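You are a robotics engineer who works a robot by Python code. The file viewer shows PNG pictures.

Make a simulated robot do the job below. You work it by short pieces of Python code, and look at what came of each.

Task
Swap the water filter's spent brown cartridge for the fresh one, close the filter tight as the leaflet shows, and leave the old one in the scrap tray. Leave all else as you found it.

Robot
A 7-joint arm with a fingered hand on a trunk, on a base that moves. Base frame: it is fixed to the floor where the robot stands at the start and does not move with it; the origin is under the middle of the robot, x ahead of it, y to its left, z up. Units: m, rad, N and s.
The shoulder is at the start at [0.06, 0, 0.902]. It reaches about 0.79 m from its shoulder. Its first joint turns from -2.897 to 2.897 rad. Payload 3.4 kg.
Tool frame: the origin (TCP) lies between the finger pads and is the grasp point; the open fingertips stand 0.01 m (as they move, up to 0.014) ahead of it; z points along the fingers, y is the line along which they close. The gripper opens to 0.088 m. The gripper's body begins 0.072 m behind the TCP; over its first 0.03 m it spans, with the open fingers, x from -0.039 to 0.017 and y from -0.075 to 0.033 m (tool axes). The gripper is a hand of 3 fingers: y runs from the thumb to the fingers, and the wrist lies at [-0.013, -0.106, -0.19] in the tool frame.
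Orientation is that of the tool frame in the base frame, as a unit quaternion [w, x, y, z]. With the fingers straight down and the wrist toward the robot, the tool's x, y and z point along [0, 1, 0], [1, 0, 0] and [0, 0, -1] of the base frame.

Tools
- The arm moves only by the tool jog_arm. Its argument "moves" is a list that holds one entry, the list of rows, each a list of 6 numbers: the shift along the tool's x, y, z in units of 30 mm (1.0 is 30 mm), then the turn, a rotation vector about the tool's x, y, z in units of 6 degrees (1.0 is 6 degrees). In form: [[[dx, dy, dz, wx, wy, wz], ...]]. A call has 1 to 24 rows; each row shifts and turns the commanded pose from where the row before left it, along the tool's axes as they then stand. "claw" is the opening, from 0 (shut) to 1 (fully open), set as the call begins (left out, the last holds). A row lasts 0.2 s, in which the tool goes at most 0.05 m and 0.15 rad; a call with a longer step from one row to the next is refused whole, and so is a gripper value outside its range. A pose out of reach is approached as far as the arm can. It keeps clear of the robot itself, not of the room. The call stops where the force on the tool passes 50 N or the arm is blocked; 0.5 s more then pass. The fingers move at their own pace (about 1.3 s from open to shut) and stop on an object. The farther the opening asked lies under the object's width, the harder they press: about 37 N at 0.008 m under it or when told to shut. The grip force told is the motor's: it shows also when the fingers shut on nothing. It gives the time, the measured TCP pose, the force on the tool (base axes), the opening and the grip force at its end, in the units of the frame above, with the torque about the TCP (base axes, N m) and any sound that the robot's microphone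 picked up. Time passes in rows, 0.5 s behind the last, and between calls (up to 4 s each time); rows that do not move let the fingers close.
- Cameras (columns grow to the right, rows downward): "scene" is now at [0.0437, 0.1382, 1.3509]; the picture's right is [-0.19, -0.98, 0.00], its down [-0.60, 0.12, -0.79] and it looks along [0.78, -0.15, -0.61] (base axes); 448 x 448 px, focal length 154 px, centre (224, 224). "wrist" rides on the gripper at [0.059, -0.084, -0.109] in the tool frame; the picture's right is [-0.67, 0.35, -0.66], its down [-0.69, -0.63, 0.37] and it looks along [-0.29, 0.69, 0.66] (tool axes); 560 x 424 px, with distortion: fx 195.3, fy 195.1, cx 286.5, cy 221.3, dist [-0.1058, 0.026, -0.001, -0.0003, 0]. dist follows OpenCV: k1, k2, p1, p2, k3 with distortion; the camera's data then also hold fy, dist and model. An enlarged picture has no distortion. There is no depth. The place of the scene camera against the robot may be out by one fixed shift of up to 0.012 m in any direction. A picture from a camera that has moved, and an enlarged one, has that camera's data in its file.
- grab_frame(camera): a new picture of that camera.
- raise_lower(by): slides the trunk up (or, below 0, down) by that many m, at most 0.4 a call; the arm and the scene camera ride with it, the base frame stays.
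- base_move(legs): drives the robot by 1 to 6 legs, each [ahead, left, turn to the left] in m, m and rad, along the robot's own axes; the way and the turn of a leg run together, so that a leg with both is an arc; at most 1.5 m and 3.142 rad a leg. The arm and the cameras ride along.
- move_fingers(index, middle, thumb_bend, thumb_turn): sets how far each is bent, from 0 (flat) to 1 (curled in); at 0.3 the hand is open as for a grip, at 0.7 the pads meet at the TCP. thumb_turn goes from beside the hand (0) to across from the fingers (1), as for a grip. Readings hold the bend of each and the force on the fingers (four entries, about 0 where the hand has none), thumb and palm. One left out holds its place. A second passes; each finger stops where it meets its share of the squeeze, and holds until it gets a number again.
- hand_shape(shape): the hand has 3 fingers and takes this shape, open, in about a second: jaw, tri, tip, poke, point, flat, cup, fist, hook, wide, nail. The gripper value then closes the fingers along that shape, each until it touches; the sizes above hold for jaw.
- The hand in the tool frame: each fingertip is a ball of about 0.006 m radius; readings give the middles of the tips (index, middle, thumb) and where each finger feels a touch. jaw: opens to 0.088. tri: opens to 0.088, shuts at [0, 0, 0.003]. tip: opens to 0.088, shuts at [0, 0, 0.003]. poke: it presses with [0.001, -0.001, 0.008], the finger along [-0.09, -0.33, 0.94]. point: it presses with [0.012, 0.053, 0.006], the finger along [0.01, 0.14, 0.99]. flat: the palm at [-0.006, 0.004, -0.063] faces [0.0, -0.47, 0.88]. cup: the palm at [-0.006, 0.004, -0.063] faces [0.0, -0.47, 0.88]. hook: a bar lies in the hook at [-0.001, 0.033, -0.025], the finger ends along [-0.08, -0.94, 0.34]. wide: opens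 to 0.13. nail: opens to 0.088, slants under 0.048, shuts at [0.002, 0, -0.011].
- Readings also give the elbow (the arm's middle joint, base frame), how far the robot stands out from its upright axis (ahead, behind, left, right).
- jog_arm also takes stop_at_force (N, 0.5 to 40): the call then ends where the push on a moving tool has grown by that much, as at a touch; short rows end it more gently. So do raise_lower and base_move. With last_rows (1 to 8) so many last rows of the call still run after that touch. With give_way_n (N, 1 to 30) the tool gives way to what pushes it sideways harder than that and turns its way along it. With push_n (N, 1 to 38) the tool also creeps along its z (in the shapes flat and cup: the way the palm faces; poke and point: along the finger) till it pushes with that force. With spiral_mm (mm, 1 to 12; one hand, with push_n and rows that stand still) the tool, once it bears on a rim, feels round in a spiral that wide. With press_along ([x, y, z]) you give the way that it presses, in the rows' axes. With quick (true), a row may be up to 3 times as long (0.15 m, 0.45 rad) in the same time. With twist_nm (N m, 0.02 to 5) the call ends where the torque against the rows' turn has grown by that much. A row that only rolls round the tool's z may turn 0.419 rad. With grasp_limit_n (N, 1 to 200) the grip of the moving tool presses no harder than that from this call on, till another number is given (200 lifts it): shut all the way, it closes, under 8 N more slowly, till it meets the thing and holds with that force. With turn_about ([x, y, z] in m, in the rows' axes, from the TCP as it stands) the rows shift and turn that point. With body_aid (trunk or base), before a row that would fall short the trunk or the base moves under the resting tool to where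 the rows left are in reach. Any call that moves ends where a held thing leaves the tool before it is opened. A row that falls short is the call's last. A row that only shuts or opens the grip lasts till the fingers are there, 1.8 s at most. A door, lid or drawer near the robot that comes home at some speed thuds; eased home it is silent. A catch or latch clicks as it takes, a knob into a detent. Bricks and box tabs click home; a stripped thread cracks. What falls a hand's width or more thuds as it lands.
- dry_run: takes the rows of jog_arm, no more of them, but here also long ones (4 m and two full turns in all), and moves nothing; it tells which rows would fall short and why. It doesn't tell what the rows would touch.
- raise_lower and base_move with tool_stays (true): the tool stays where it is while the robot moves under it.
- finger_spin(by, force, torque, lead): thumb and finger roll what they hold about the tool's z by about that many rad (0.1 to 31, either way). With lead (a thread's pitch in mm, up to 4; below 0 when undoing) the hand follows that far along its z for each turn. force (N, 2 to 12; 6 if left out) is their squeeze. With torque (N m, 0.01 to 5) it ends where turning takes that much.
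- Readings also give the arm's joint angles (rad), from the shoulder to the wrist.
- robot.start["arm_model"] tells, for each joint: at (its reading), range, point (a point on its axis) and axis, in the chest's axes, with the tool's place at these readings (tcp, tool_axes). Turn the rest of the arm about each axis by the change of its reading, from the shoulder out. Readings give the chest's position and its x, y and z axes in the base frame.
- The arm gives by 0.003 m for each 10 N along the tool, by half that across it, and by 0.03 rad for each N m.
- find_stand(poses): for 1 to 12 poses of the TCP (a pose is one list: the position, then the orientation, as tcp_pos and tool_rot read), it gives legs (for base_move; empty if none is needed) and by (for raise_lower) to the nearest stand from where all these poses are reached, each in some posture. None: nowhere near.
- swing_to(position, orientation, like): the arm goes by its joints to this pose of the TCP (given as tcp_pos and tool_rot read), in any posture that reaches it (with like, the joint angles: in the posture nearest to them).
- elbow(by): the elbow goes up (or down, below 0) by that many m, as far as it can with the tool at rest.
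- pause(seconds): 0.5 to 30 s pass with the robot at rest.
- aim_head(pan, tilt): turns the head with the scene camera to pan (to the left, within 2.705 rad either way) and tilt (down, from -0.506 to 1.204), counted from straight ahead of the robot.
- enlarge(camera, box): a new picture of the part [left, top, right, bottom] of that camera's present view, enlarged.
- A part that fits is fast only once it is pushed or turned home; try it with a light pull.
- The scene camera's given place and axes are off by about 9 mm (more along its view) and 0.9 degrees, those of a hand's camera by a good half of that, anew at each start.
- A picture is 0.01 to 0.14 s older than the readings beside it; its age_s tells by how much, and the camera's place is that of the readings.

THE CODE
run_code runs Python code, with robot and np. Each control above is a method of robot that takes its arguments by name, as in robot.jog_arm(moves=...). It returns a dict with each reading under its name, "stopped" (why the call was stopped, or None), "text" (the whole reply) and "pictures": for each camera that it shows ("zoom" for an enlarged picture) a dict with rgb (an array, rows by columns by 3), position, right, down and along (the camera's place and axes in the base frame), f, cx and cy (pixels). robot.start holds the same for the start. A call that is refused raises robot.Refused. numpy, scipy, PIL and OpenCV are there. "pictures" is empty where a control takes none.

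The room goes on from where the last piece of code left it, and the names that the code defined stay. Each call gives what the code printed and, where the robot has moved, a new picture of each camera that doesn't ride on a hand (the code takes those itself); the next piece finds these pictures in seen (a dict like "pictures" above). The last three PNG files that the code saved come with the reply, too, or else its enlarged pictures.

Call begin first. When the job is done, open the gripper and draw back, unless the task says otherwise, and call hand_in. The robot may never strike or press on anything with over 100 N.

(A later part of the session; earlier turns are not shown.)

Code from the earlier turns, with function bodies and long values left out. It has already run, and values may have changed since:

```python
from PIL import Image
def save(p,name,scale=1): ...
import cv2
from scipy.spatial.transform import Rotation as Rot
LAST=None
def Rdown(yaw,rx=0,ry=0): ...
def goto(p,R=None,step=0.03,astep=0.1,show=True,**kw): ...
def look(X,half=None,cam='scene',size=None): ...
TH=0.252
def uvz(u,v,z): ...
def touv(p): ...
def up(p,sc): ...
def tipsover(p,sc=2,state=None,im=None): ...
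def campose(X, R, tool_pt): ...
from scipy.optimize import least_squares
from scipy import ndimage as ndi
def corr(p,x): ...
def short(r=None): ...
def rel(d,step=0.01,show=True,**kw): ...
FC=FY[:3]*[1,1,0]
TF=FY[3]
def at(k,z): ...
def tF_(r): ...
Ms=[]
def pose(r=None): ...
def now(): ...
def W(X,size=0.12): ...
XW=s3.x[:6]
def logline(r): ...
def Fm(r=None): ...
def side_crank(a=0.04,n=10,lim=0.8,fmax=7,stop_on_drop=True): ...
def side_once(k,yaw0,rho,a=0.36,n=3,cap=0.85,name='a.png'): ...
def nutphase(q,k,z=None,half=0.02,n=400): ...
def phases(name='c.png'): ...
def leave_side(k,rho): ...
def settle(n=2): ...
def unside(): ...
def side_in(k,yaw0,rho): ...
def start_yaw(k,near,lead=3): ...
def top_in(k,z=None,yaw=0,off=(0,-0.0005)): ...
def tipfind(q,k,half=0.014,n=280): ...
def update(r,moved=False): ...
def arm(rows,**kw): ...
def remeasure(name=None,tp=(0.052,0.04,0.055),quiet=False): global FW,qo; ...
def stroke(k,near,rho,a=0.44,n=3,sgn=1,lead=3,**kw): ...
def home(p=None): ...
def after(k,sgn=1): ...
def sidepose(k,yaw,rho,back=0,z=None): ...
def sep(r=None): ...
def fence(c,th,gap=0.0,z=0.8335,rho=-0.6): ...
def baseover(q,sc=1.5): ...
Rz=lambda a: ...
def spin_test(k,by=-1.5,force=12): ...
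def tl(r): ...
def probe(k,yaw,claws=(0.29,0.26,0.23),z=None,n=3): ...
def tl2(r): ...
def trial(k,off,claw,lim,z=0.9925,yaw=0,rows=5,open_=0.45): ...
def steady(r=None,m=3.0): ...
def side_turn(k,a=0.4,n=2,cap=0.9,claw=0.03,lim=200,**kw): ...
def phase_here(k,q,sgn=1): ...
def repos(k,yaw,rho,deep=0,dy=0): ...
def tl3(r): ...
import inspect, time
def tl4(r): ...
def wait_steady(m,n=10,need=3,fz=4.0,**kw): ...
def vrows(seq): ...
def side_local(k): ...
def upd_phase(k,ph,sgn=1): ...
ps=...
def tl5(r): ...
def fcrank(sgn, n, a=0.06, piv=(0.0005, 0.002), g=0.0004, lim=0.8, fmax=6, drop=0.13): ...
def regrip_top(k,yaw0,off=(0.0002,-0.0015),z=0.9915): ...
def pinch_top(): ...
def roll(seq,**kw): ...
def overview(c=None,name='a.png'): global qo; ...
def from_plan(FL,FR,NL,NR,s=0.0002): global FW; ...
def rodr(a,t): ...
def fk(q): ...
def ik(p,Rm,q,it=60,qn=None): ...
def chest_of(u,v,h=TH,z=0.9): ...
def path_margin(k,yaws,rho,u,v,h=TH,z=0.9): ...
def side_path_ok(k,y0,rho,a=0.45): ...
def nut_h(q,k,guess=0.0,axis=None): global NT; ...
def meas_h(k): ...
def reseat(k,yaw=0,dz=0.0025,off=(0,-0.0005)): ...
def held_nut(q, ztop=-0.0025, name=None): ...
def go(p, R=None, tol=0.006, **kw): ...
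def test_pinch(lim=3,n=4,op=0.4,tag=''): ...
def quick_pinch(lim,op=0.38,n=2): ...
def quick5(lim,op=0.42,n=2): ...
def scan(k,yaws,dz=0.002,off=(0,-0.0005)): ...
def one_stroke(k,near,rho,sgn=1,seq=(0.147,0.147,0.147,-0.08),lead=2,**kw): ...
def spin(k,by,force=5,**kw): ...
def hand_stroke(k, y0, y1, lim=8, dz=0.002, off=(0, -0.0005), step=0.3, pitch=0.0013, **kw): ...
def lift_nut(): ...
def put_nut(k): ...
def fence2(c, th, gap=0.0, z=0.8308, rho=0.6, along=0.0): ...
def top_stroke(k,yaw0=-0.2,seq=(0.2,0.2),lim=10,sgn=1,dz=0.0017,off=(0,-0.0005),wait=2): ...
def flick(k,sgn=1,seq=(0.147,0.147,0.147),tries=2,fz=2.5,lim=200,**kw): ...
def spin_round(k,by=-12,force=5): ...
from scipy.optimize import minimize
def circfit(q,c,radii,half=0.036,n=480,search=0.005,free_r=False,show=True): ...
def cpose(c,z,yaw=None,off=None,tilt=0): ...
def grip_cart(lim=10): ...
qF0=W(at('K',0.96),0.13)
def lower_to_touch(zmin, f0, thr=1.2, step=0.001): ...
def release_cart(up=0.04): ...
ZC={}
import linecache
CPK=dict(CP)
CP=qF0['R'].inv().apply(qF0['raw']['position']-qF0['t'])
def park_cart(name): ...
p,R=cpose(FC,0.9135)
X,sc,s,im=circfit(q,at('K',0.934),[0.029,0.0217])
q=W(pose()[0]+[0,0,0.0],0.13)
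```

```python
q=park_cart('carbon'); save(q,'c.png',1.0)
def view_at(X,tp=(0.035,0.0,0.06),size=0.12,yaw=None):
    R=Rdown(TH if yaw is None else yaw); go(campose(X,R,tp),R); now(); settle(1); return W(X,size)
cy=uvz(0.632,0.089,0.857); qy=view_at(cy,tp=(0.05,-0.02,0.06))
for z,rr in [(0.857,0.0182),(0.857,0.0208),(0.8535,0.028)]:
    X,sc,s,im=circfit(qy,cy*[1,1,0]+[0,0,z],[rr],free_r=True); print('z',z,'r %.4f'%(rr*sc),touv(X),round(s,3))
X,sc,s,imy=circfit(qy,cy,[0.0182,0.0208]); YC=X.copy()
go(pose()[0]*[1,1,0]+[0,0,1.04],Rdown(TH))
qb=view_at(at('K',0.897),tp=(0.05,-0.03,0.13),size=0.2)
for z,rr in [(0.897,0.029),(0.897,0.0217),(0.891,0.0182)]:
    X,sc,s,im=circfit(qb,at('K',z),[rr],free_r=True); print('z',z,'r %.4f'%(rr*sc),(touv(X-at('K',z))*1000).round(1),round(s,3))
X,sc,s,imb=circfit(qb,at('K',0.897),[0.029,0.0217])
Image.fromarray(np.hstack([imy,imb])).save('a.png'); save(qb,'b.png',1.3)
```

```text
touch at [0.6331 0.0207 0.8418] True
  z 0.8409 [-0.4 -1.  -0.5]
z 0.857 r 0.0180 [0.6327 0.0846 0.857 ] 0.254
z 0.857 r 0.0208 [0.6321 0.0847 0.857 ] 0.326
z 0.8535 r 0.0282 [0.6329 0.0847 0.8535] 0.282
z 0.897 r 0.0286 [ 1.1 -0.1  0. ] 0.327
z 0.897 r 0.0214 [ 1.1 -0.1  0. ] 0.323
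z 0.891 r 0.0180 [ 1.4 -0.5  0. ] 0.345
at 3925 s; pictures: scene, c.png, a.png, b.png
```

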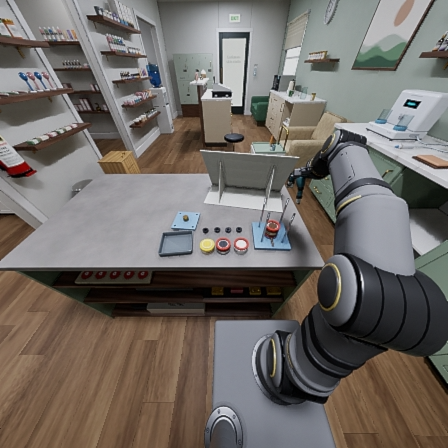

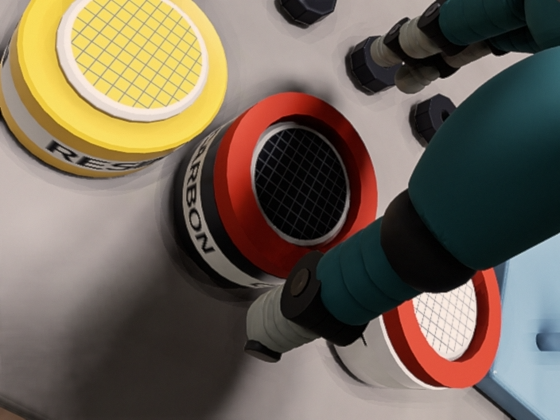

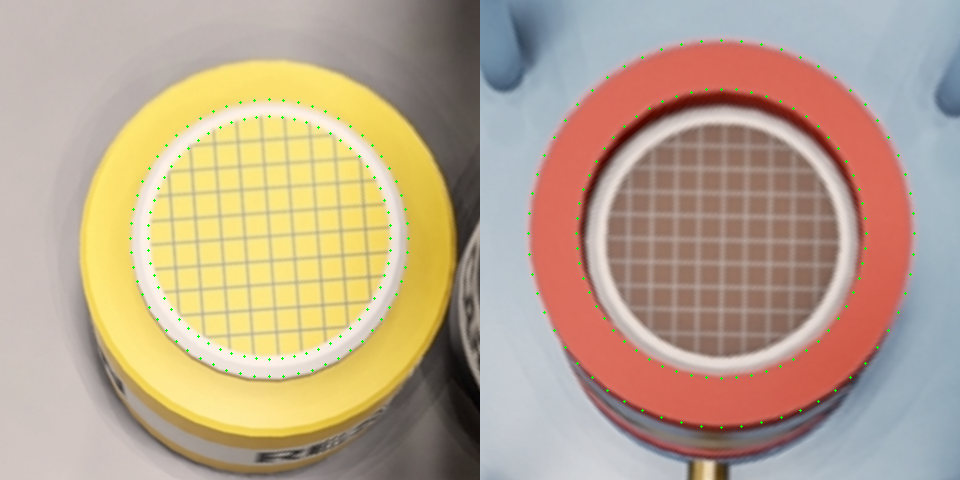

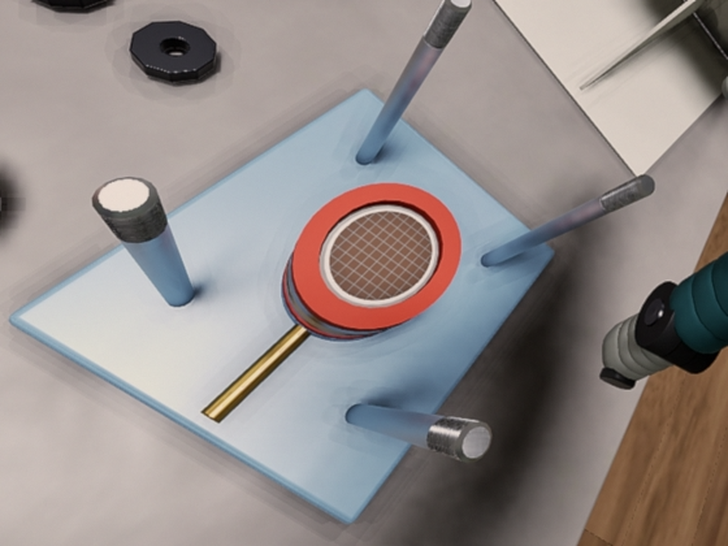

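```python
YAWL=TF-0.19; SC=FC+uvz(0.0003,0.0002,0); OFFC=np.array([-0.001,-0.0025])
p,R=cpose(SC,1.04,yaw=YAWL); go(p,R); now(); settle(1)
p,R=cpose(SC,0.93,yaw=YAWL); r=go(p,R,step=0.012,stop_at_force=3); now()
p,R=cpose(SC,0.8955,yaw=YAWL)
if not r['stopped']: r=go(p,R,step=0.005,stop_at_force=3)
now(); short()
q=W(at('K',0.89),0.13); X,sc,s,im=circfit(q,at('K',0.895),[0.0288,0.0215]); print('ring in tool',(pose()[1].inv().apply(X-pose()[0])*1000).round(1),s)
Image.fromarray(np.hstack([np.asarray(Image.fromarray(im).resize((420,420))),tipsover(q,1)])).save('a.png'); save(look(at('K',0.95),size=0.26),'c.png',1.4)
```

```text
t3937 uvz [ 0.6978 -0.1791  0.8958] rot [-0.     0.     0.245] F [-0.5, 0.1, 0.1] M [-0.04, -0.03, 0.05] gap 0.0817 grip 0.1 ff [0.1, 0.1, 0.0, 0.0, 0.0, 0.0]
   >> mean force: [-0.2, 0.26, -0.57]
ring in tool [-1.2 -1.4  0.8] 0.3252692335692998
at 3937 s; pictures: scene, a.png, c.png
```

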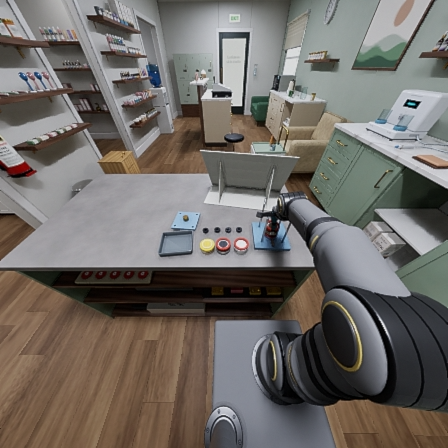

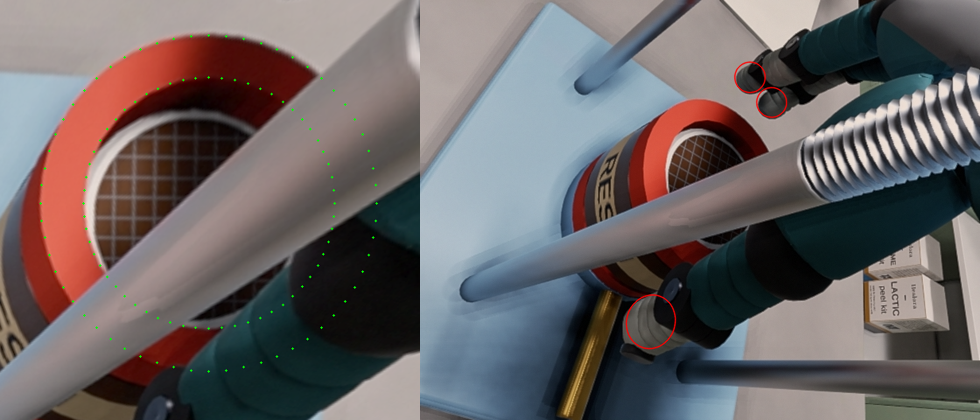

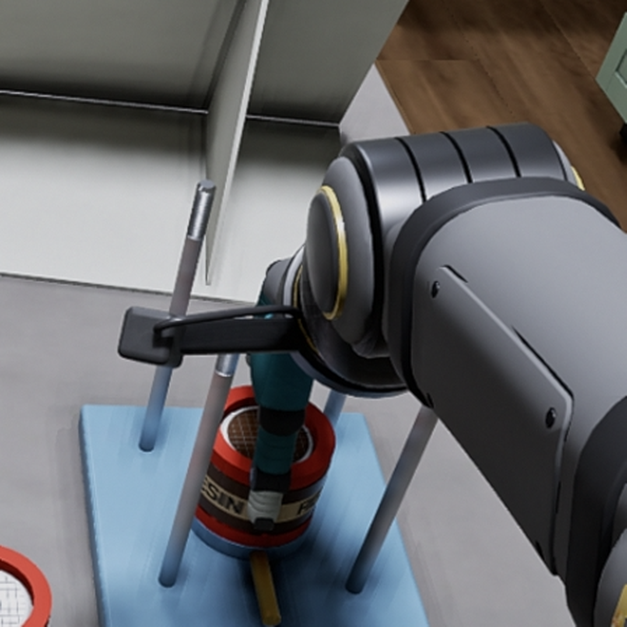

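```python
rel([0,0,0.002],show=False); rel([0,0,-0.0028],show=False)
grip_cart(lim=4)
for i in range(3):
    r=rel([0,0,0.005],step=0.0025,show=False); tl5(r)
    if np.linalg.norm(tF_(r))>4: break
q=W(pose()[0]+[0,0,-0.01],0.13); save(q,'a.png',1.2); save(look(at('K',0.90),size=0.16),'c.png',1.2)
```

```text
yaw -0.25 Ft [0.2 0.6 0.1] Mz 0.01 g 2.8 [1.5, 0.9, 1.7] tips [[5, 28, 3], [-9, 30, 4], [-1, -38, 3]] touch [[5, 24, 2], [-9, 24, 4], [0, -32, 3]]  
yaw -0.25 Ft [-0.2  0.4  0. ] Mz 0.0 g 3.5 [2.3, 1.5, 3.1] tips [[5, 28, 3], [-8, 28, 3], [-1, -38, 3]] touch [[5, 24, 3], [-9, 24, 3], [0, -32, 3]]  
yaw -0.25 Ft [ 0.3  0.1 -0.2] Mz -0.01 g 4.5 [2.2, 1.2, 3.4] tips [[5, 28, 4], [-8, 28, 3], [-1, -38, 3]] touch [[6, 23, 4], [-9, 24, 3], [0, -32, 3]]  
yaw -0.25 Ft [ 1.  -0.3 -1. ] Mz 0.03 g 4.0 [2.2, 1.3, 3.4] tips [[5, 28, 4], [-8, 28, 3], [-1, -38, 3]] touch [[5, 24, 3], [-9, 24, 3], [0, -31, 4]]  
yaw -0.25 Ft [ 0.1 -0.6 -0.4] Mz -0.01 g 3.9 [2.2, 1.2, 3.4] tips [[5, 28, 4], [-8, 28, 3], [-1, -38, 3]] touch [[4, 24, 3], [-9, 24, 3], [0, -32, 3]]
at 3946 s; pictures: scene, a.png, c.png
```

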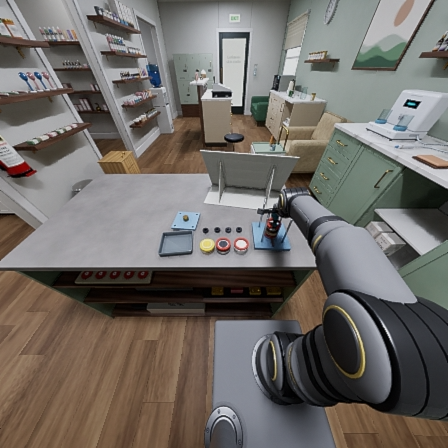

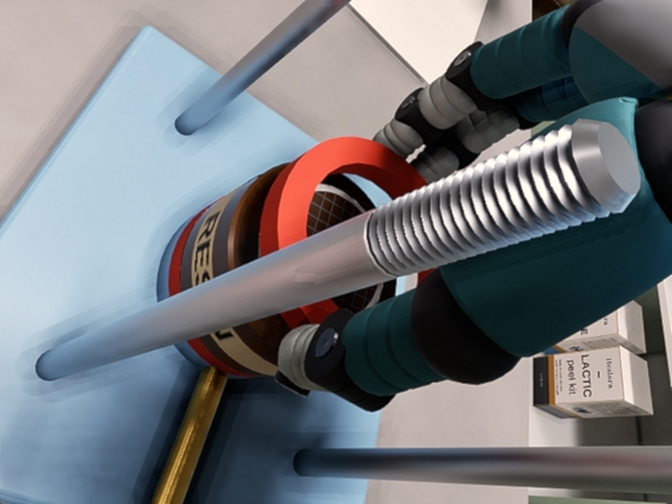

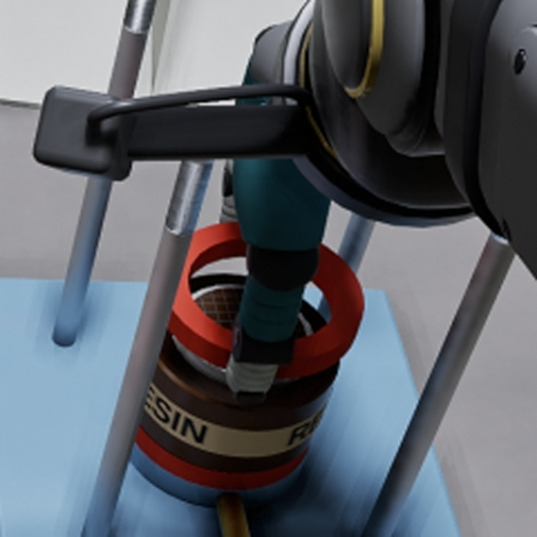

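```python
t,R=pose(); go([t[0],t[1],1.035],R,step=0.012)
ORING=np.array([-0.0015,-0.0040])
p,R=cpose(YC,1.035,yaw=YAWL,off=ORING); go(p,R,step=0.02); p,R=cpose(YC,0.88,yaw=YAWL,off=ORING); go(p,R,step=0.018); now(); settle(1); tl5(LAST)
def held_circle(q,ztool,radii,off=None,**kw):
    t,R=q['t'],q['R']; off=OFFC if off is None else off
    X,sc,s,im=circfit(q,t+R.apply([off[0],off[1],ztool]),radii,**kw); l=R.inv().apply(X-t); print('held circle in tool',(l*1000).round(1),'scale %.3f score %.2f'%(sc,s)); return l,im
q=W(pose()[0]+[0,0,-0.01],0.12)
l,im=held_circle(q,-0.0005,[0.0288,0.0215],off=ORING); held_circle(q,-0.0005,[0.0288,0.0215],off=ORING,free_r=True)
X,sc,s,im2=circfit(q,YC*[1,1,0]+[0,0,0.857],[0.0182,0.0208]); print('yellow',touv(X),s,touv(YC))
Image.fromarray(np.hstack([im,im2])).save('a.png'); save(q,'b.png',1.3)
```

```text
yaw -0.24 Ft [-0.2  0.4 -0.1] Mz 0.0 g 4.7 [2.2, 1.1, 3.2] tips [[5, 28, 4], [-8, 28, 3], [-1, -38, 3]] touch [[5, 24, 4], [-9, 24, 3], [0, -32, 4]]  
held circle in tool [-2.  -4.7 -0.5] scale 1.000 score 0.31
held circle in tool [-2.  -4.7 -0.5] scale 0.998 score 0.31
yellow [0.6321 0.0846 0.857 ] 0.3345564367447934 [0.6323 0.0847 0.857 ]
at 3957 s; pictures: scene, a.png, b.png
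```

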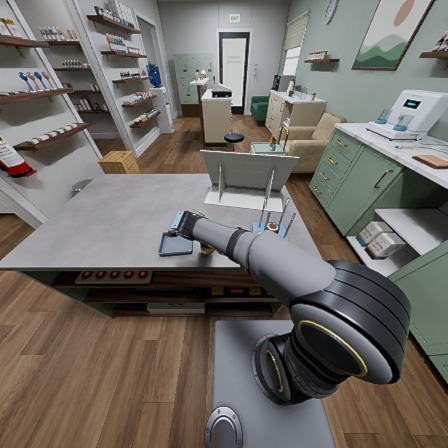

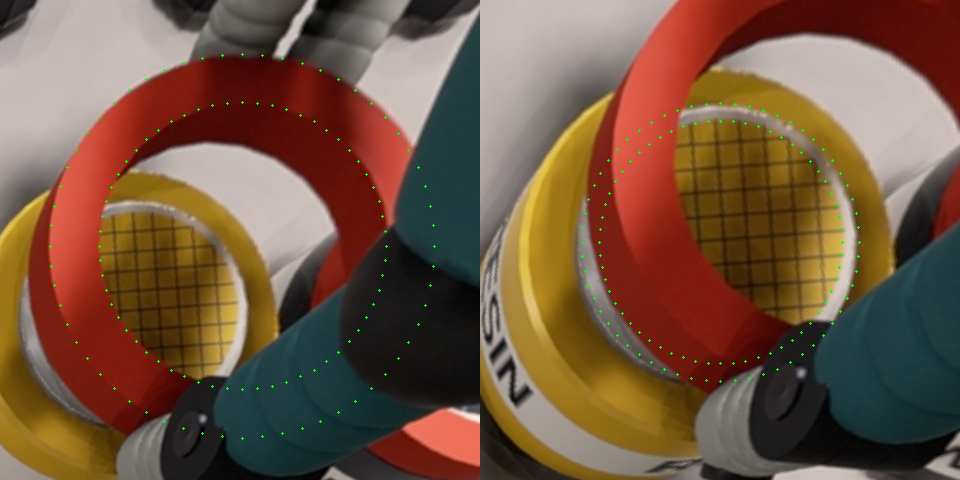

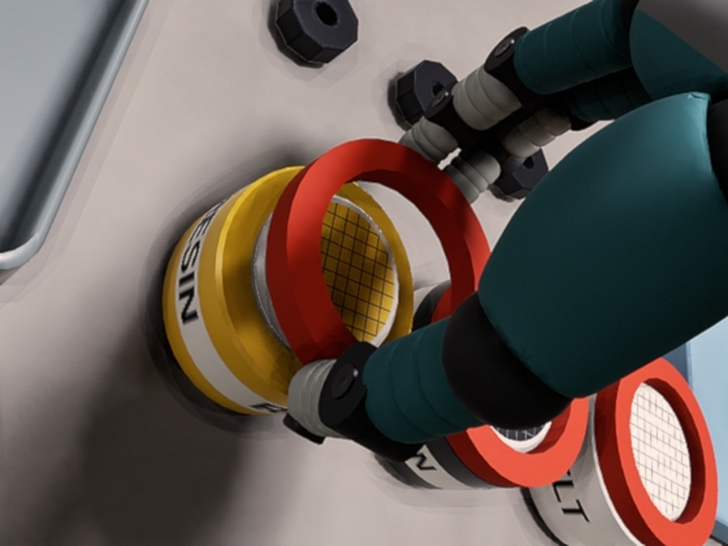

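```python
ORING=l[:2].copy()
def align_over(c,z,yaw,off,zc,radii,n=3,tol=0.0004):
    # bring the held thing (at off in the tool) over the circle seen at height zc
    p,R=cpose(c,z,yaw=yaw,off=off); go(p,R,step=0.005); now()
    for i in range(n):
        q=W(np.array([c[0],c[1],zc]),0.12); X,sc,s,im=circfit(q,np.array([c[0],c[1],zc]),radii,search=0.003); t,Rm=pose()
        e=X-(t+Rm.apply([off[0],off[1],t[2]-zc])); e[2]=z-t[2]; print(' error',(touv(e)*1000).round(1),'score %.2f'%s,'seen vs model',(touv(X-c)*1000).round(1)[:2])
        if np.linalg.norm(e[:2])<tol or i==n-1: break
        rel(e*0.8+[0,0,0.002],show=False); rel([0,0,-0.002],show=False); now()
    return q,im
q,im=align_over(YC,0.870,YAWL,ORING,0.857,[0.0182,0.0208])
for i in range(5):
    r=rel([0,0,-0.0019],show=False); print('z %.4f'%pose()[0][2],tF_(r).round(1))
    if tF_(r)[2]<-1.2: break
q2=W(YC,0.12); l2,im2=held_circle(q2,-0.0005,[0.0288,0.0215],off=ORING); save(q2,'b.png',1.3); Image.fromarray(np.hstack([im,im2])).save('a.png')
```

```text
error [ 5.7 -4.2 -0. ] score 0.28 seen vs model [ 5.4 -3.8]
 error [-5.6  4.5  0. ] score 0.24 seen vs model [-1.2  2.2]
 error [ 4.1 -4.   0.1] score 0.22 seen vs model [ 4.1 -2. ]
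z 0.8680 [0.1 0.3 0.8]
z 0.8661 [-0.6  1.1  0.4]
z 0.8640 [-0.4  0.1  0.4]
z 0.8622 [ 1.1  0.8 -0.3]
z 0.8603 [ 1.1  0.6 -3.5]
held circle in tool [-1.7 -4.7 -0.5] scale 1.000 score 0.27
at 3965 s; pictures: scene, b.png, a.png
```

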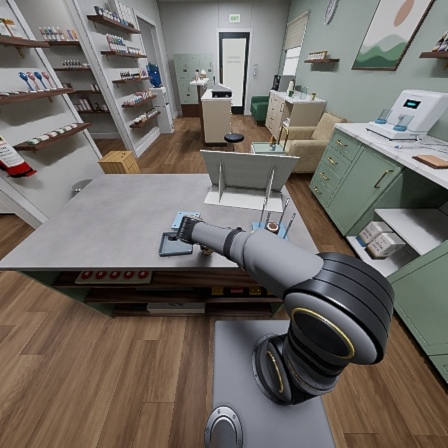

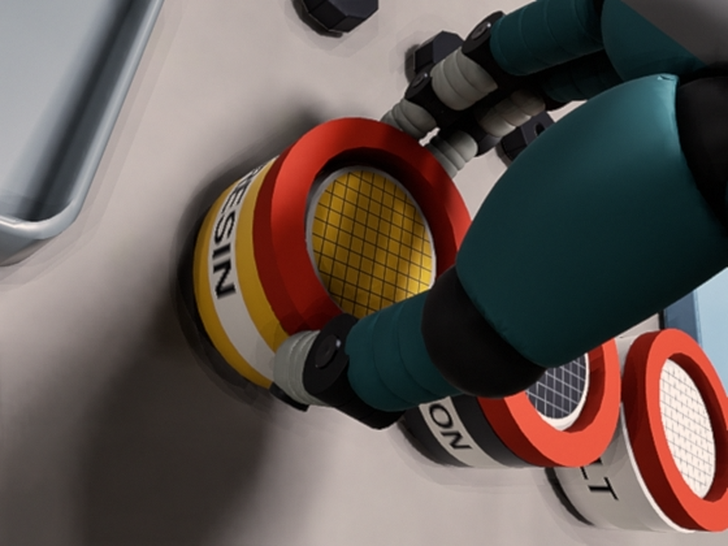

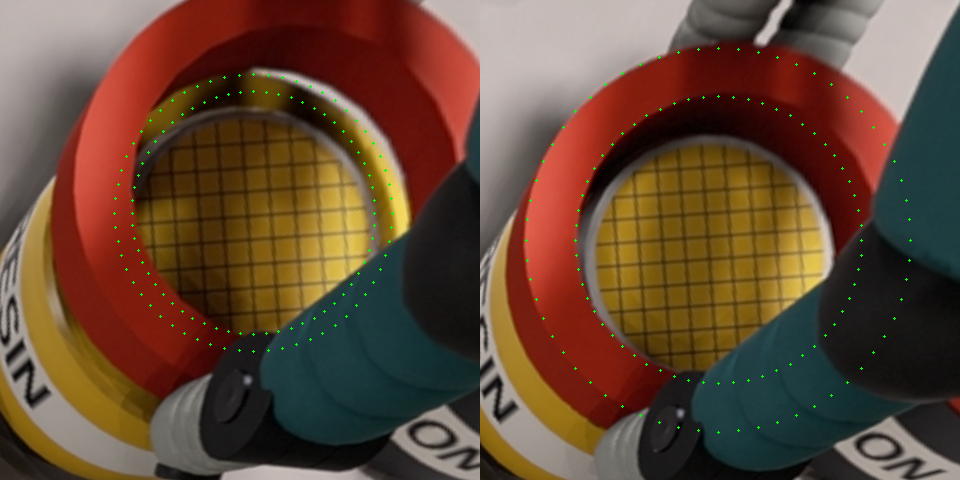

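```python
rel([0,0,0.0008],show=False); release_cart(up=0.03)
qy=view_at(YC,tp=(0.05,-0.02,0.06),yaw=YAWL)
X,sc,s,im=circfit(qy,YC*[1,1,0]+[0,0,0.8615],[0.0288,0.0215],free_r=True); print('ring',touv(X),sc,s)
X2,sc,s,im2=circfit(qy,YC*[1,1,0]+[0,0,0.857],[0.0181],search=0.002); print('mesh',touv(X2),s)
YR=X.copy(); Image.fromarray(np.hstack([im,im2])).save('a.png')
p,R=cpose(YC,1.04,yaw=YAWL); go(p,R); p,R=cpose(SC,1.04,yaw=YAWL); go(p,R); now()
save(look(uvz(0.61,0.02,0.85),size=0.22),'b.png',1.4)
```

```text
ring [0.6331 0.0867 0.8615] 1.0134730970152739 0.5996082183613837
mesh [0.6328 0.085  0.857 ] 0.24925204778828752
at 3978 s; pictures: scene, a.png, b.png
```

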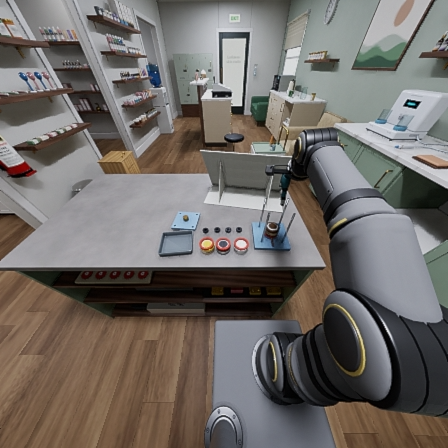

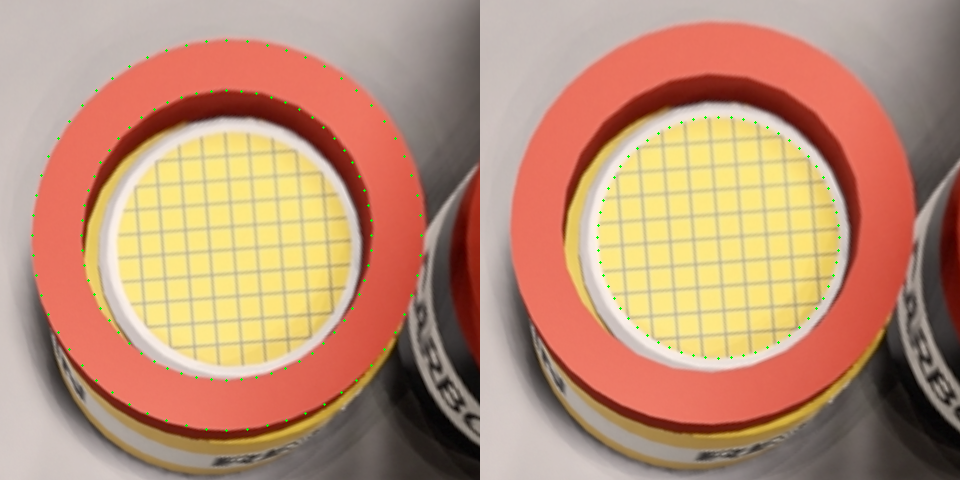

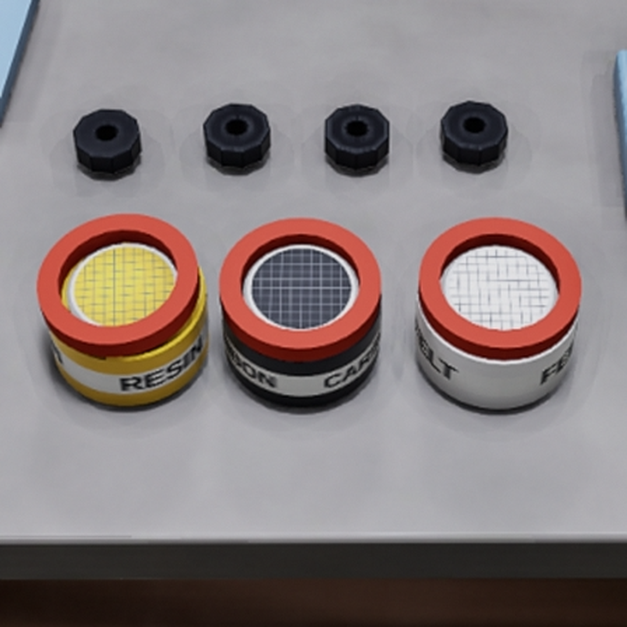

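```python
YC=uvz(0.6326,0.0849,0.857)
p,R=cpose(YC,1.04,yaw=YAWL,off=ORING); go(p,R)
p,R=cpose(YC+uvz(0,0.0015,0),0.88,yaw=YAWL,off=ORING); go(p,R,step=0.018); now(); settle(1)
p,R=cpose(YC+uvz(0,0.0015,0),0.8630,yaw=YAWL,off=ORING); go(p,R,step=0.005); now()
grip_cart(lim=4); rel([0,0,0.012],step=0.004,show=False); now()
q=W(pose()[0]+[0,0,-0.005],0.12); l,im=held_circle(q,-0.0005,[0.0288,0.0215],off=ORING,free_r=True)
rel([0,0,0.012],step=0.004,show=False); now(); settle(1)
q=W(pose()[0]+[0,0,-0.01],0.12); l,im=held_circle(q,-0.0005,[0.0288,0.0215],off=ORING)
X,sc,s,im2=circfit(q,YC,[0.0182,0.0208],search=0.002); print('yellow',touv(X),s)
Image.fromarray(np.hstack([im,im2])).save('a.png'); save(q,'b.png',1.3)
```

```text
yaw -0.24 Ft [ 0.2 -0.2  0.2] Mz 0.02 g 2.6 [1.6, 0.7, 2.5] tips [[5, 30, 4], [-9, 31, 3], [0, -34, 3]] touch [[3, 26, 3], [-10, 26, 3], [0, -29, 3]]  
yaw -0.24 Ft [ 0.3  0.1 -0.1] Mz 0.0 g 3.8 [2.1, 1.2, 3.4] tips [[5, 30, 4], [-9, 32, 4], [0, -34, 3]] touch [[4, 26, 4], [-10, 27, 3], [0, -30, 4]]  
held circle in tool [-3.4 -2.5 -0.5] scale 0.981 score 0.22
held circle in tool [-3.8 -2.6 -0.5] scale 1.000 score 0.20
yellow [0.6334 0.0861 0.857 ] 0.3529906639046936
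at 3997 s; pictures: scene, a.png, b.png
```

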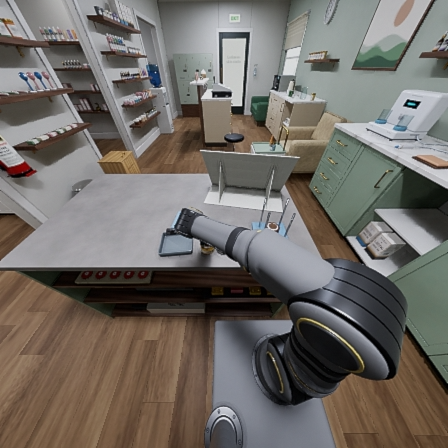

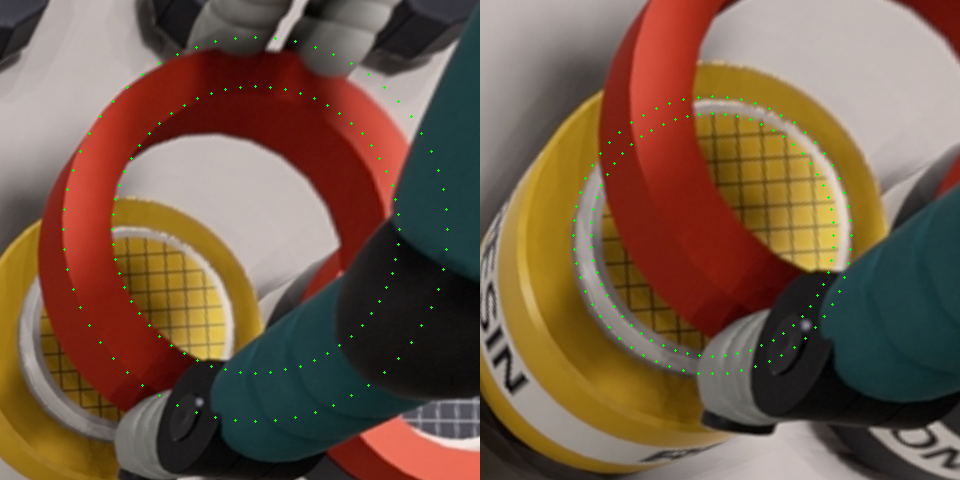

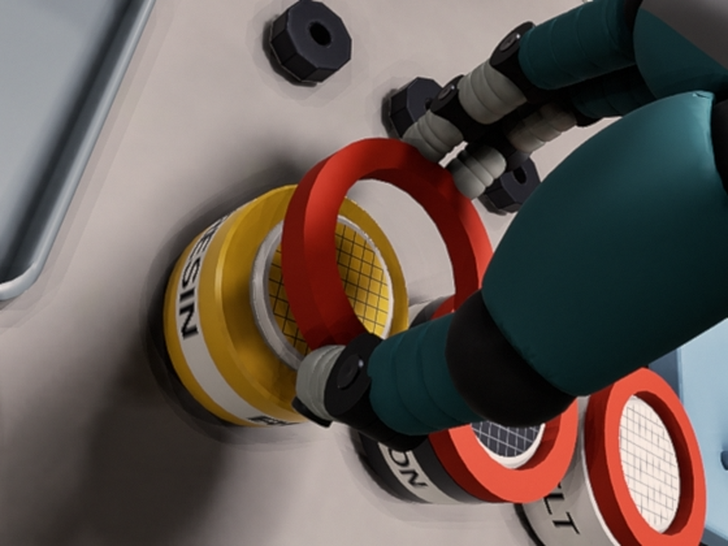

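```python
def projN(p,X):
    d=np.asarray(X)-np.array(p['position']); z=d@np.array(p['along'])
    return np.stack([p['cx']+p['f']*(d@np.array(p['right']))/z,p['cy']+p.get('fy',p['f'])*(d@np.array(p['down']))/z],-1)
def fit3(q,x0,circles,free=(0,1,2,3,4),spread=(0.002,0.002,0.002,0.08,0.08),starts=25,seed=0,sig=1.3):
    # circles (radius, depth along the axis) of a part whose top centre and tilt are given in the tool frame
    g=ndi.gaussian_filter(np.log(np.asarray(q['rgb']).astype(float)+20),(sig,sig,0)); gy,gx=np.gradient(g,axis=(0,1)); ts=np.linspace(0,2*np.pi,100,endpoint=False)
    x0=np.array(x0,float); sp=np.array(spread); free=list(free)
    def pts(x):
        Rr=Rot.from_rotvec([x[3],x[4],0]); out=[]
        for rr,dz in circles: out.append(projN(q,q['t']+q['R'].apply(x[:3]+Rr.apply(np.c_[rr*np.cos(ts),rr*np.sin(ts),np.full(len(ts),dz)]))))
        return out
    def full(y): x=x0.copy(); x[free]+=y*sp[free]; return x
    def score(y):
        tot=0
        for P in pts(full(y)):
            T=np.roll(P,-1,0)-np.roll(P,1,0); T/=np.linalg.norm(T,axis=1)[:,None]
            ax=np.stack([ndi.map_coordinates(gx[...,j],[P[:,1],P[:,0]],order=1) for j in range(3)]); ay=np.stack([ndi.map_coordinates(gy[...,j],[P[:,1],P[:,0]],order=1) for j in range(3)])
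            rad=np.sqrt(((ax*T[:,1]-ay*T[:,0])**2).sum(0)); tan=np.sqrt(((ax*T[:,0]+ay*T[:,1])**2).sum(0))
            tot+=np.sqrt(np.clip(rad-2*tan,0,0.15)).mean()
        return -tot
    rng=np.random.default_rng(seed); C=np.vstack([np.zeros(len(free)),rng.normal(size=(starts*20,len(free)))*0.7]); C=C[np.argsort([score(c) for c in C])[:max(3,starts//4)]]
    best=min((minimize(score,c,method='Nelder-Mead',options={'initial_simplex':c+np.vstack([np.zeros(len(c)),0.25*np.eye(len(c))]),'xatol':0.01,'fatol':1e-4}) for c in C),key=lambda r:r.fun)
    x=full(best.x); im=np.ascontiguousarray(up(q,2))
    for P in pts(x):
        for u_,v_ in P[::2]: cv2.circle(im,(int(round((u_+0.5)*2-0.5)),int(round((v_+0.5)*2-0.5))),1,(0,255,0),-1)
    print('pose in tool',(x[:3]*1000).round(1),'tilt deg',np.degrees(x[3:]).round(1),'score %.2f'%-best.fun); return x,im
x,im=fit3(q,[-0.002,-0.002,0,0,0],[(0.0288,0),(0.0215,0),(0.0215,0.008),(0.0288,0.008)],spread=(0.002,0.002,0.002,0.08,0.15),starts=40)
Image.fromarray(im).save('a.png'); save(look(pose()[0],size=0.16),'b.png',1.2)
```

```text
pose in tool [-4.5 -0.7  2.2] tilt deg [ 1.  -0.2] score 0.66
at 3997 s; pictures: a.png, b.png
```

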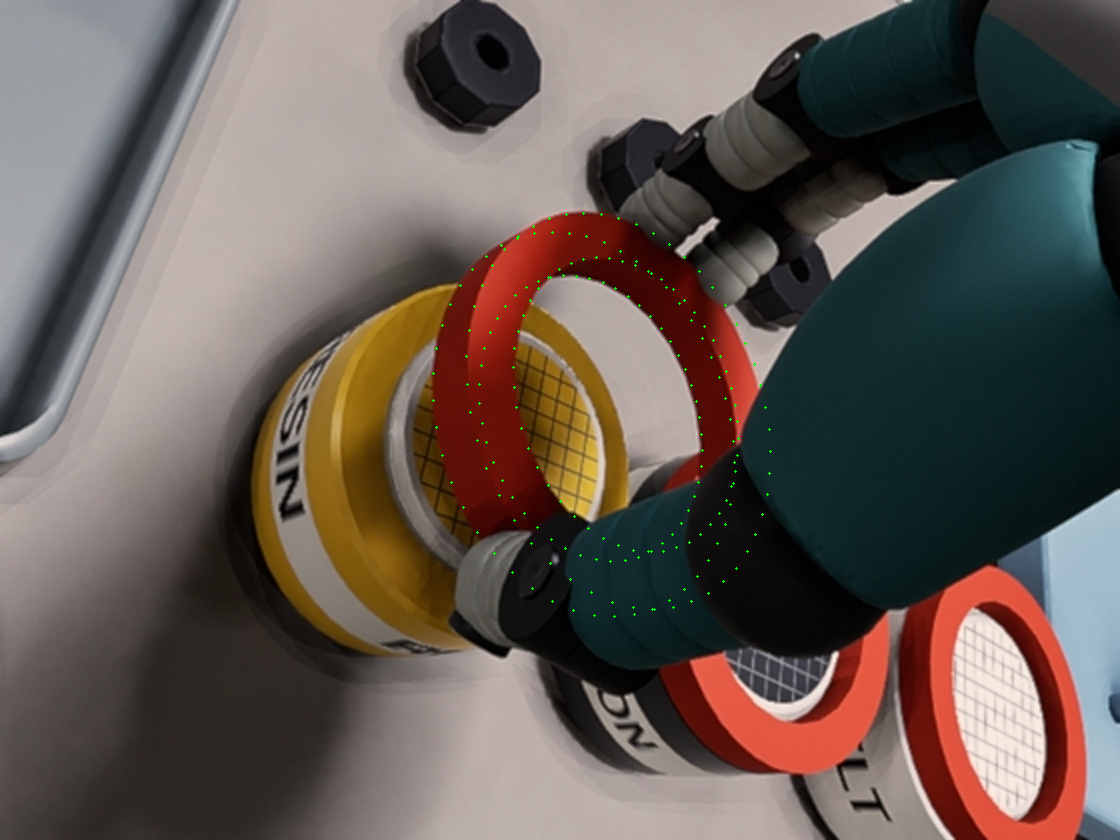

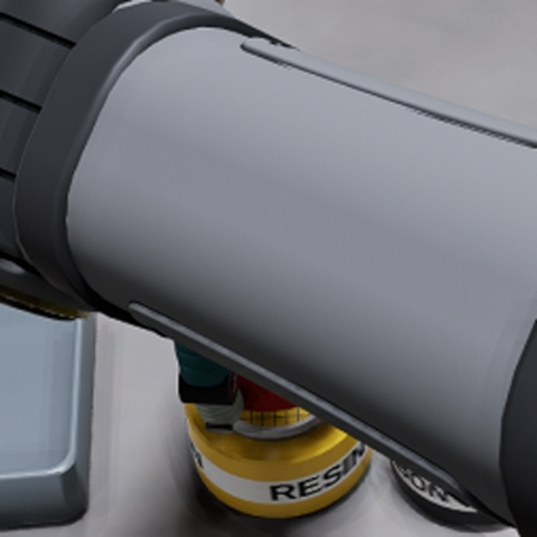

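```python
def ring_fit(q,x0,free=(0,1,2,3,4),ro=0.0288,ri=0.0215,h=0.008,spread=(0.001,0.001,0.001,0.04,0.04)):
    rgb=np.asarray(q['rgb']).astype(float); R_,G_,B_=rgb[...,0],rgb[...,1],rgb[...,2]
    red=((R_>1.9*G_)&(R_>1.9*B_)&(R_>28)).astype(np.uint8)
    x0=np.array(x0,float); sp=np.array(spread); free=list(free); ts=np.linspace(0,2*np.pi,72,endpoint=False); Hh,Ww=red.shape
    def circ(x,rr,dz): return projN(q,q['t']+q['R'].apply(x[:3]+Rot.from_rotvec([x[3],x[4],0]).apply(np.c_[rr*np.cos(ts),rr*np.sin(ts),np.full(len(ts),dz)])))
    def outline(x):
        # points on the silhouette with their outward normals (away from the red)
        a,b,c,d=circ(x,ro,0),circ(x,ro,h),circ(x,ri,0),circ(x,ri,h); v=b.mean(0)-a.mean(0); v/=np.linalg.norm(v); P=[];N=[]
        for C,sg,side in [(a,1,-1),(b,1,1),(c,-1,1),(d,-1,-1)]:
            T=np.roll(C,-1,0)-np.roll(C,1,0); n=np.c_[T[:,1],-T[:,0]]; n/=np.linalg.norm(n,axis=1)[:,None]; n*=np.sign(((C-C.mean(0))*n).sum(1))[:,None]
            m=(n@v)*side>0.15; P.append(C[m]); N.append(sg*n[m])
        return np.vstack(P),np.vstack(N)
    soft=ndi.gaussian_filter(np.clip((R_-1.5*np.maximum(G_,B_))/(0.5*R_+6),-1,1),0.8); lum=rgb.mean(-1)
    x=x0.copy()
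    for it,w in enumerate([14,10,6,4,3]):
        P,N=outline(x); s=np.arange(-w,w+0.01,0.5); L=P[:,None]+N[:,None]*s[None,:,None]
        v=ndi.map_coordinates(soft,[L[...,1],L[...,0]],order=1); tg=[]; idx=[]
        for i in range(len(P)):
            zc=np.where((v[i,:-1]>0)&(v[i,1:]<=0))[0]
            if len(zc)!=1: continue
            j=zc[0]; d=s[j]+0.5*v[i,j]/(v[i,j]-v[i,j+1]); o=P[i]+N[i]*(d+4); 
            if not(0<=o[0]<Ww-1 and 0<=o[1]<Hh-1): continue
            c=rgb[int(o[1]),int(o[0])]
            if c[1]>c[0]*1.1: continue   # teal finger
            tg.append(P[i]+N[i]*d); idx.append(i)
        tg=np.array(tg); Ns=N[idx]
        def res(y):
            xx=x0.copy(); xx[free]+=y*sp[free]; Pq,Nq=outline(xx); dd=np.linalg.norm(Pq[None]-tg[:,None],axis=2)+50*((Nq[None]*Ns[:,None]).sum(2)<0.5); j=dd.argmin(1)
            return np.r_[((tg-Pq[j])*Nq[j]).sum(1),0.1*y]
        f=least_squares(res,(x-x0)[free]/sp[free],loss='cauchy',f_scale=max(0.7,w/5),diff_step=None,x_scale=1); x=x0.copy(); x[free]+=f.x*sp[free]
    im=np.ascontiguousarray(up(q,2))
    for u_,v_ in outline(x)[0]: cv2.circle(im,(int(round(u_*2+0.5)),int(round(v_*2+0.5))),2,(0,255,0),-1)
    r_=np.abs(f.fun[:len(tg)]); print('ring top in tool',(x[:3]*1000).round(1),'tilt deg',np.degrees(x[3:]).round(1),'n',len(tg),'median px %.2f'%np.median(r_)); return x,im
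x,im=ring_fit(q,[-0.0035,-0.002,0.001,0,0]); Image.fromarray(im).save('a.png')
x2,im=ring_fit(q2,[-0.002,-0.0047,-0.0005,0,0]); Image.fromarray(im).save('b.png')
```

```text
ring top in tool [-3.  -3.9 -1.8] tilt deg [3.1 2. ] n 69 median px 0.41
ring top in tool [-0.7 -7.7 -5.4] tilt deg [ 0.8 -1.9] n 69 median px 0.41
at 3997 s; pictures: a.png, b.png
```

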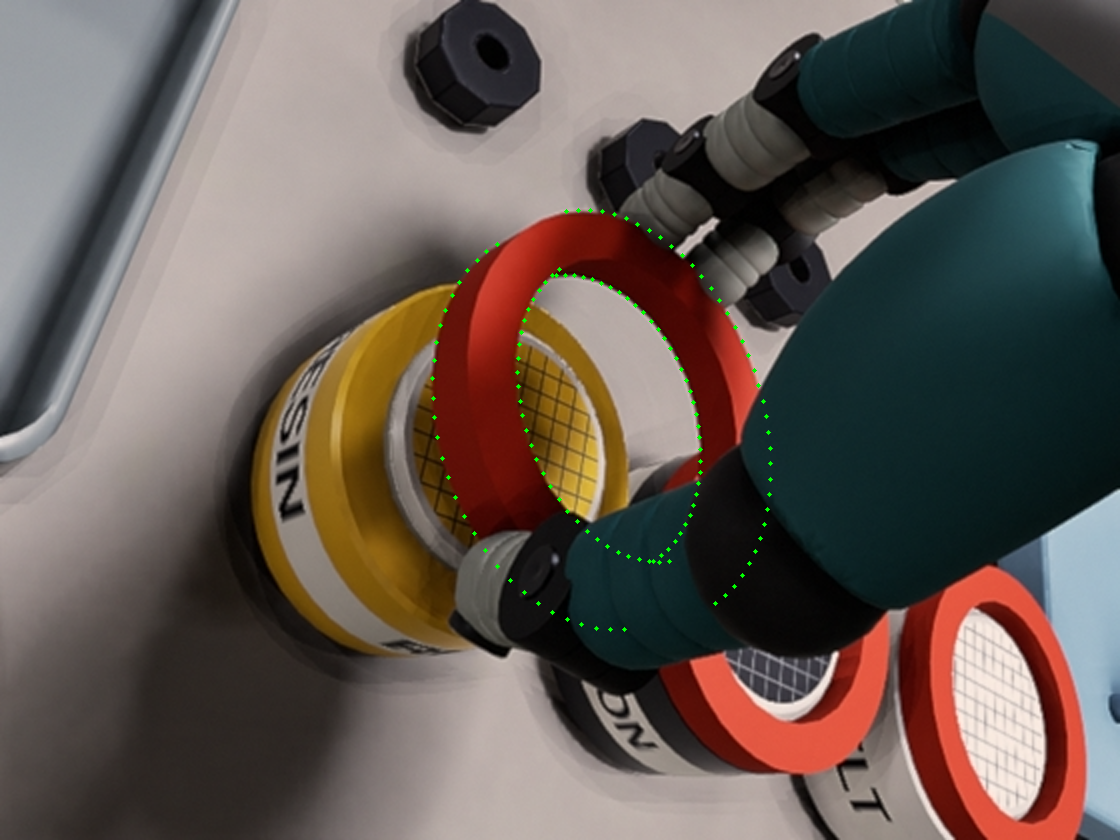

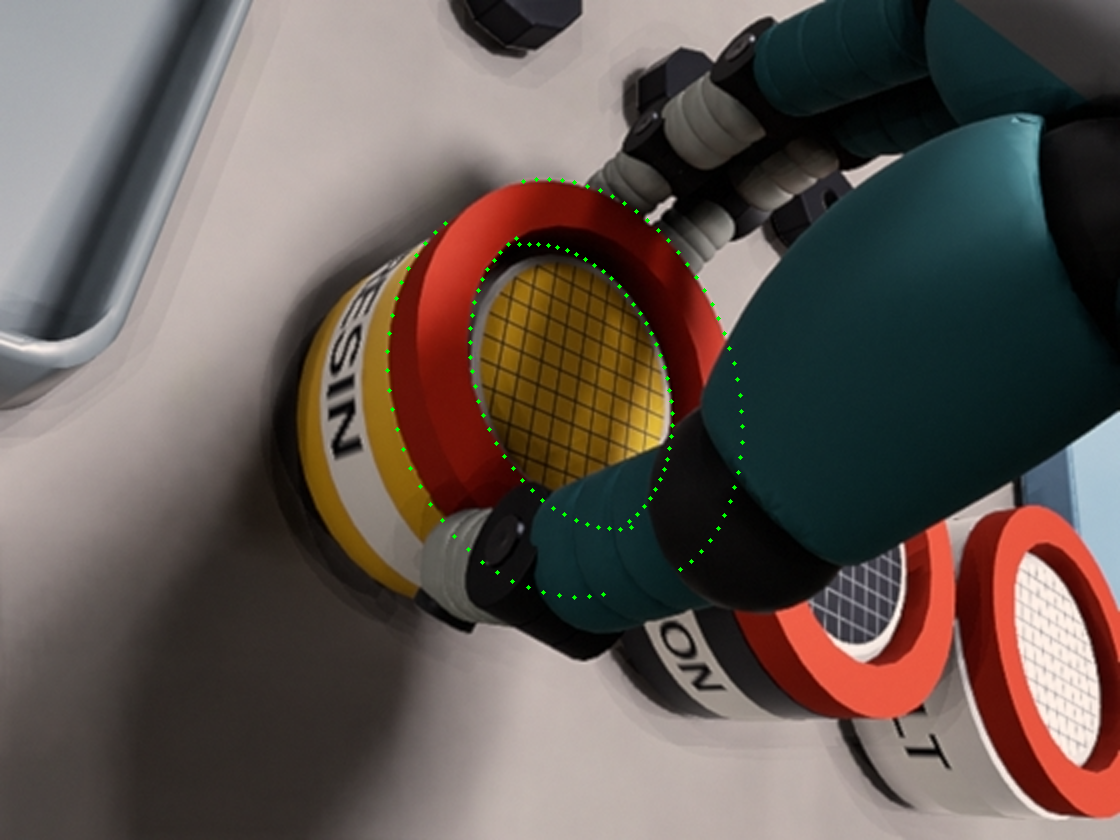

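```python
YC=X.copy(); lr=np.array([-0.0044,-0.0015,0.0015+0.008])
R=Rdown(YAWL)*Rot.from_rotvec(np.radians([-2.5,-3.0,0]))
def put(c,z): return np.array([c[0],c[1],z])-R.apply(lr)
go(put(YC,0.868),R,step=0.005,astep=0.02); now(); go(put(YC,0.862),R,step=0.003); now()
for z in np.arange(0.860,0.851,-0.0015):
    r=goto(put(YC,z),R,show=False); print('bottom z %.4f'%z,tF_(r).round(1))
    if tF_(r)[2]<-1.5: break
rel([0,0,0.0006],show=False); release_cart(up=0.03)
qy=view_at(YC,tp=(0.055,-0.05,0.06),yaw=YAWL)
X,sc,s,im=circfit(qy,YC*[1,1,0]+[0,0,0.862],[0.0288,0.0215],free_r=True); print('ring',touv(X),sc,s)
X2,sc,s,im2=circfit(qy,YC*[1,1,0]+[0,0,0.8575],[0.0181],search=0.003); print('mesh',touv(X2),s)
YR=X.copy(); Image.fromarray(np.hstack([im,im2])).save('a.png')
p,R=cpose(YC,1.04,yaw=YAWL); go(p,R); p,R=cpose(SC,1.04,yaw=YAWL); go(p,R); now()
save(look(uvz(0.61,0.04,0.85),size=0.16),'b.png',1.4)
```

```text
bottom z 0.8600 [-0.1 -0.   0.4]
bottom z 0.8585 [-0.4  0.3  0.2]
bottom z 0.8570 [ 0.6 -0.   0.7]
bottom z 0.8555 [-0.2 -0.1  0. ]
bottom z 0.8540 [-0.4  1.6 -1. ]
bottom z 0.8525 [ 0.   0.2 -3.7]
ring [0.6335 0.0865 0.862 ] 1.0081280910958745 0.6334040392432859
mesh [0.6346 0.0852 0.8575] 0.2606814661403888
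at 4021 s; pictures: scene, a.png, b.png
```

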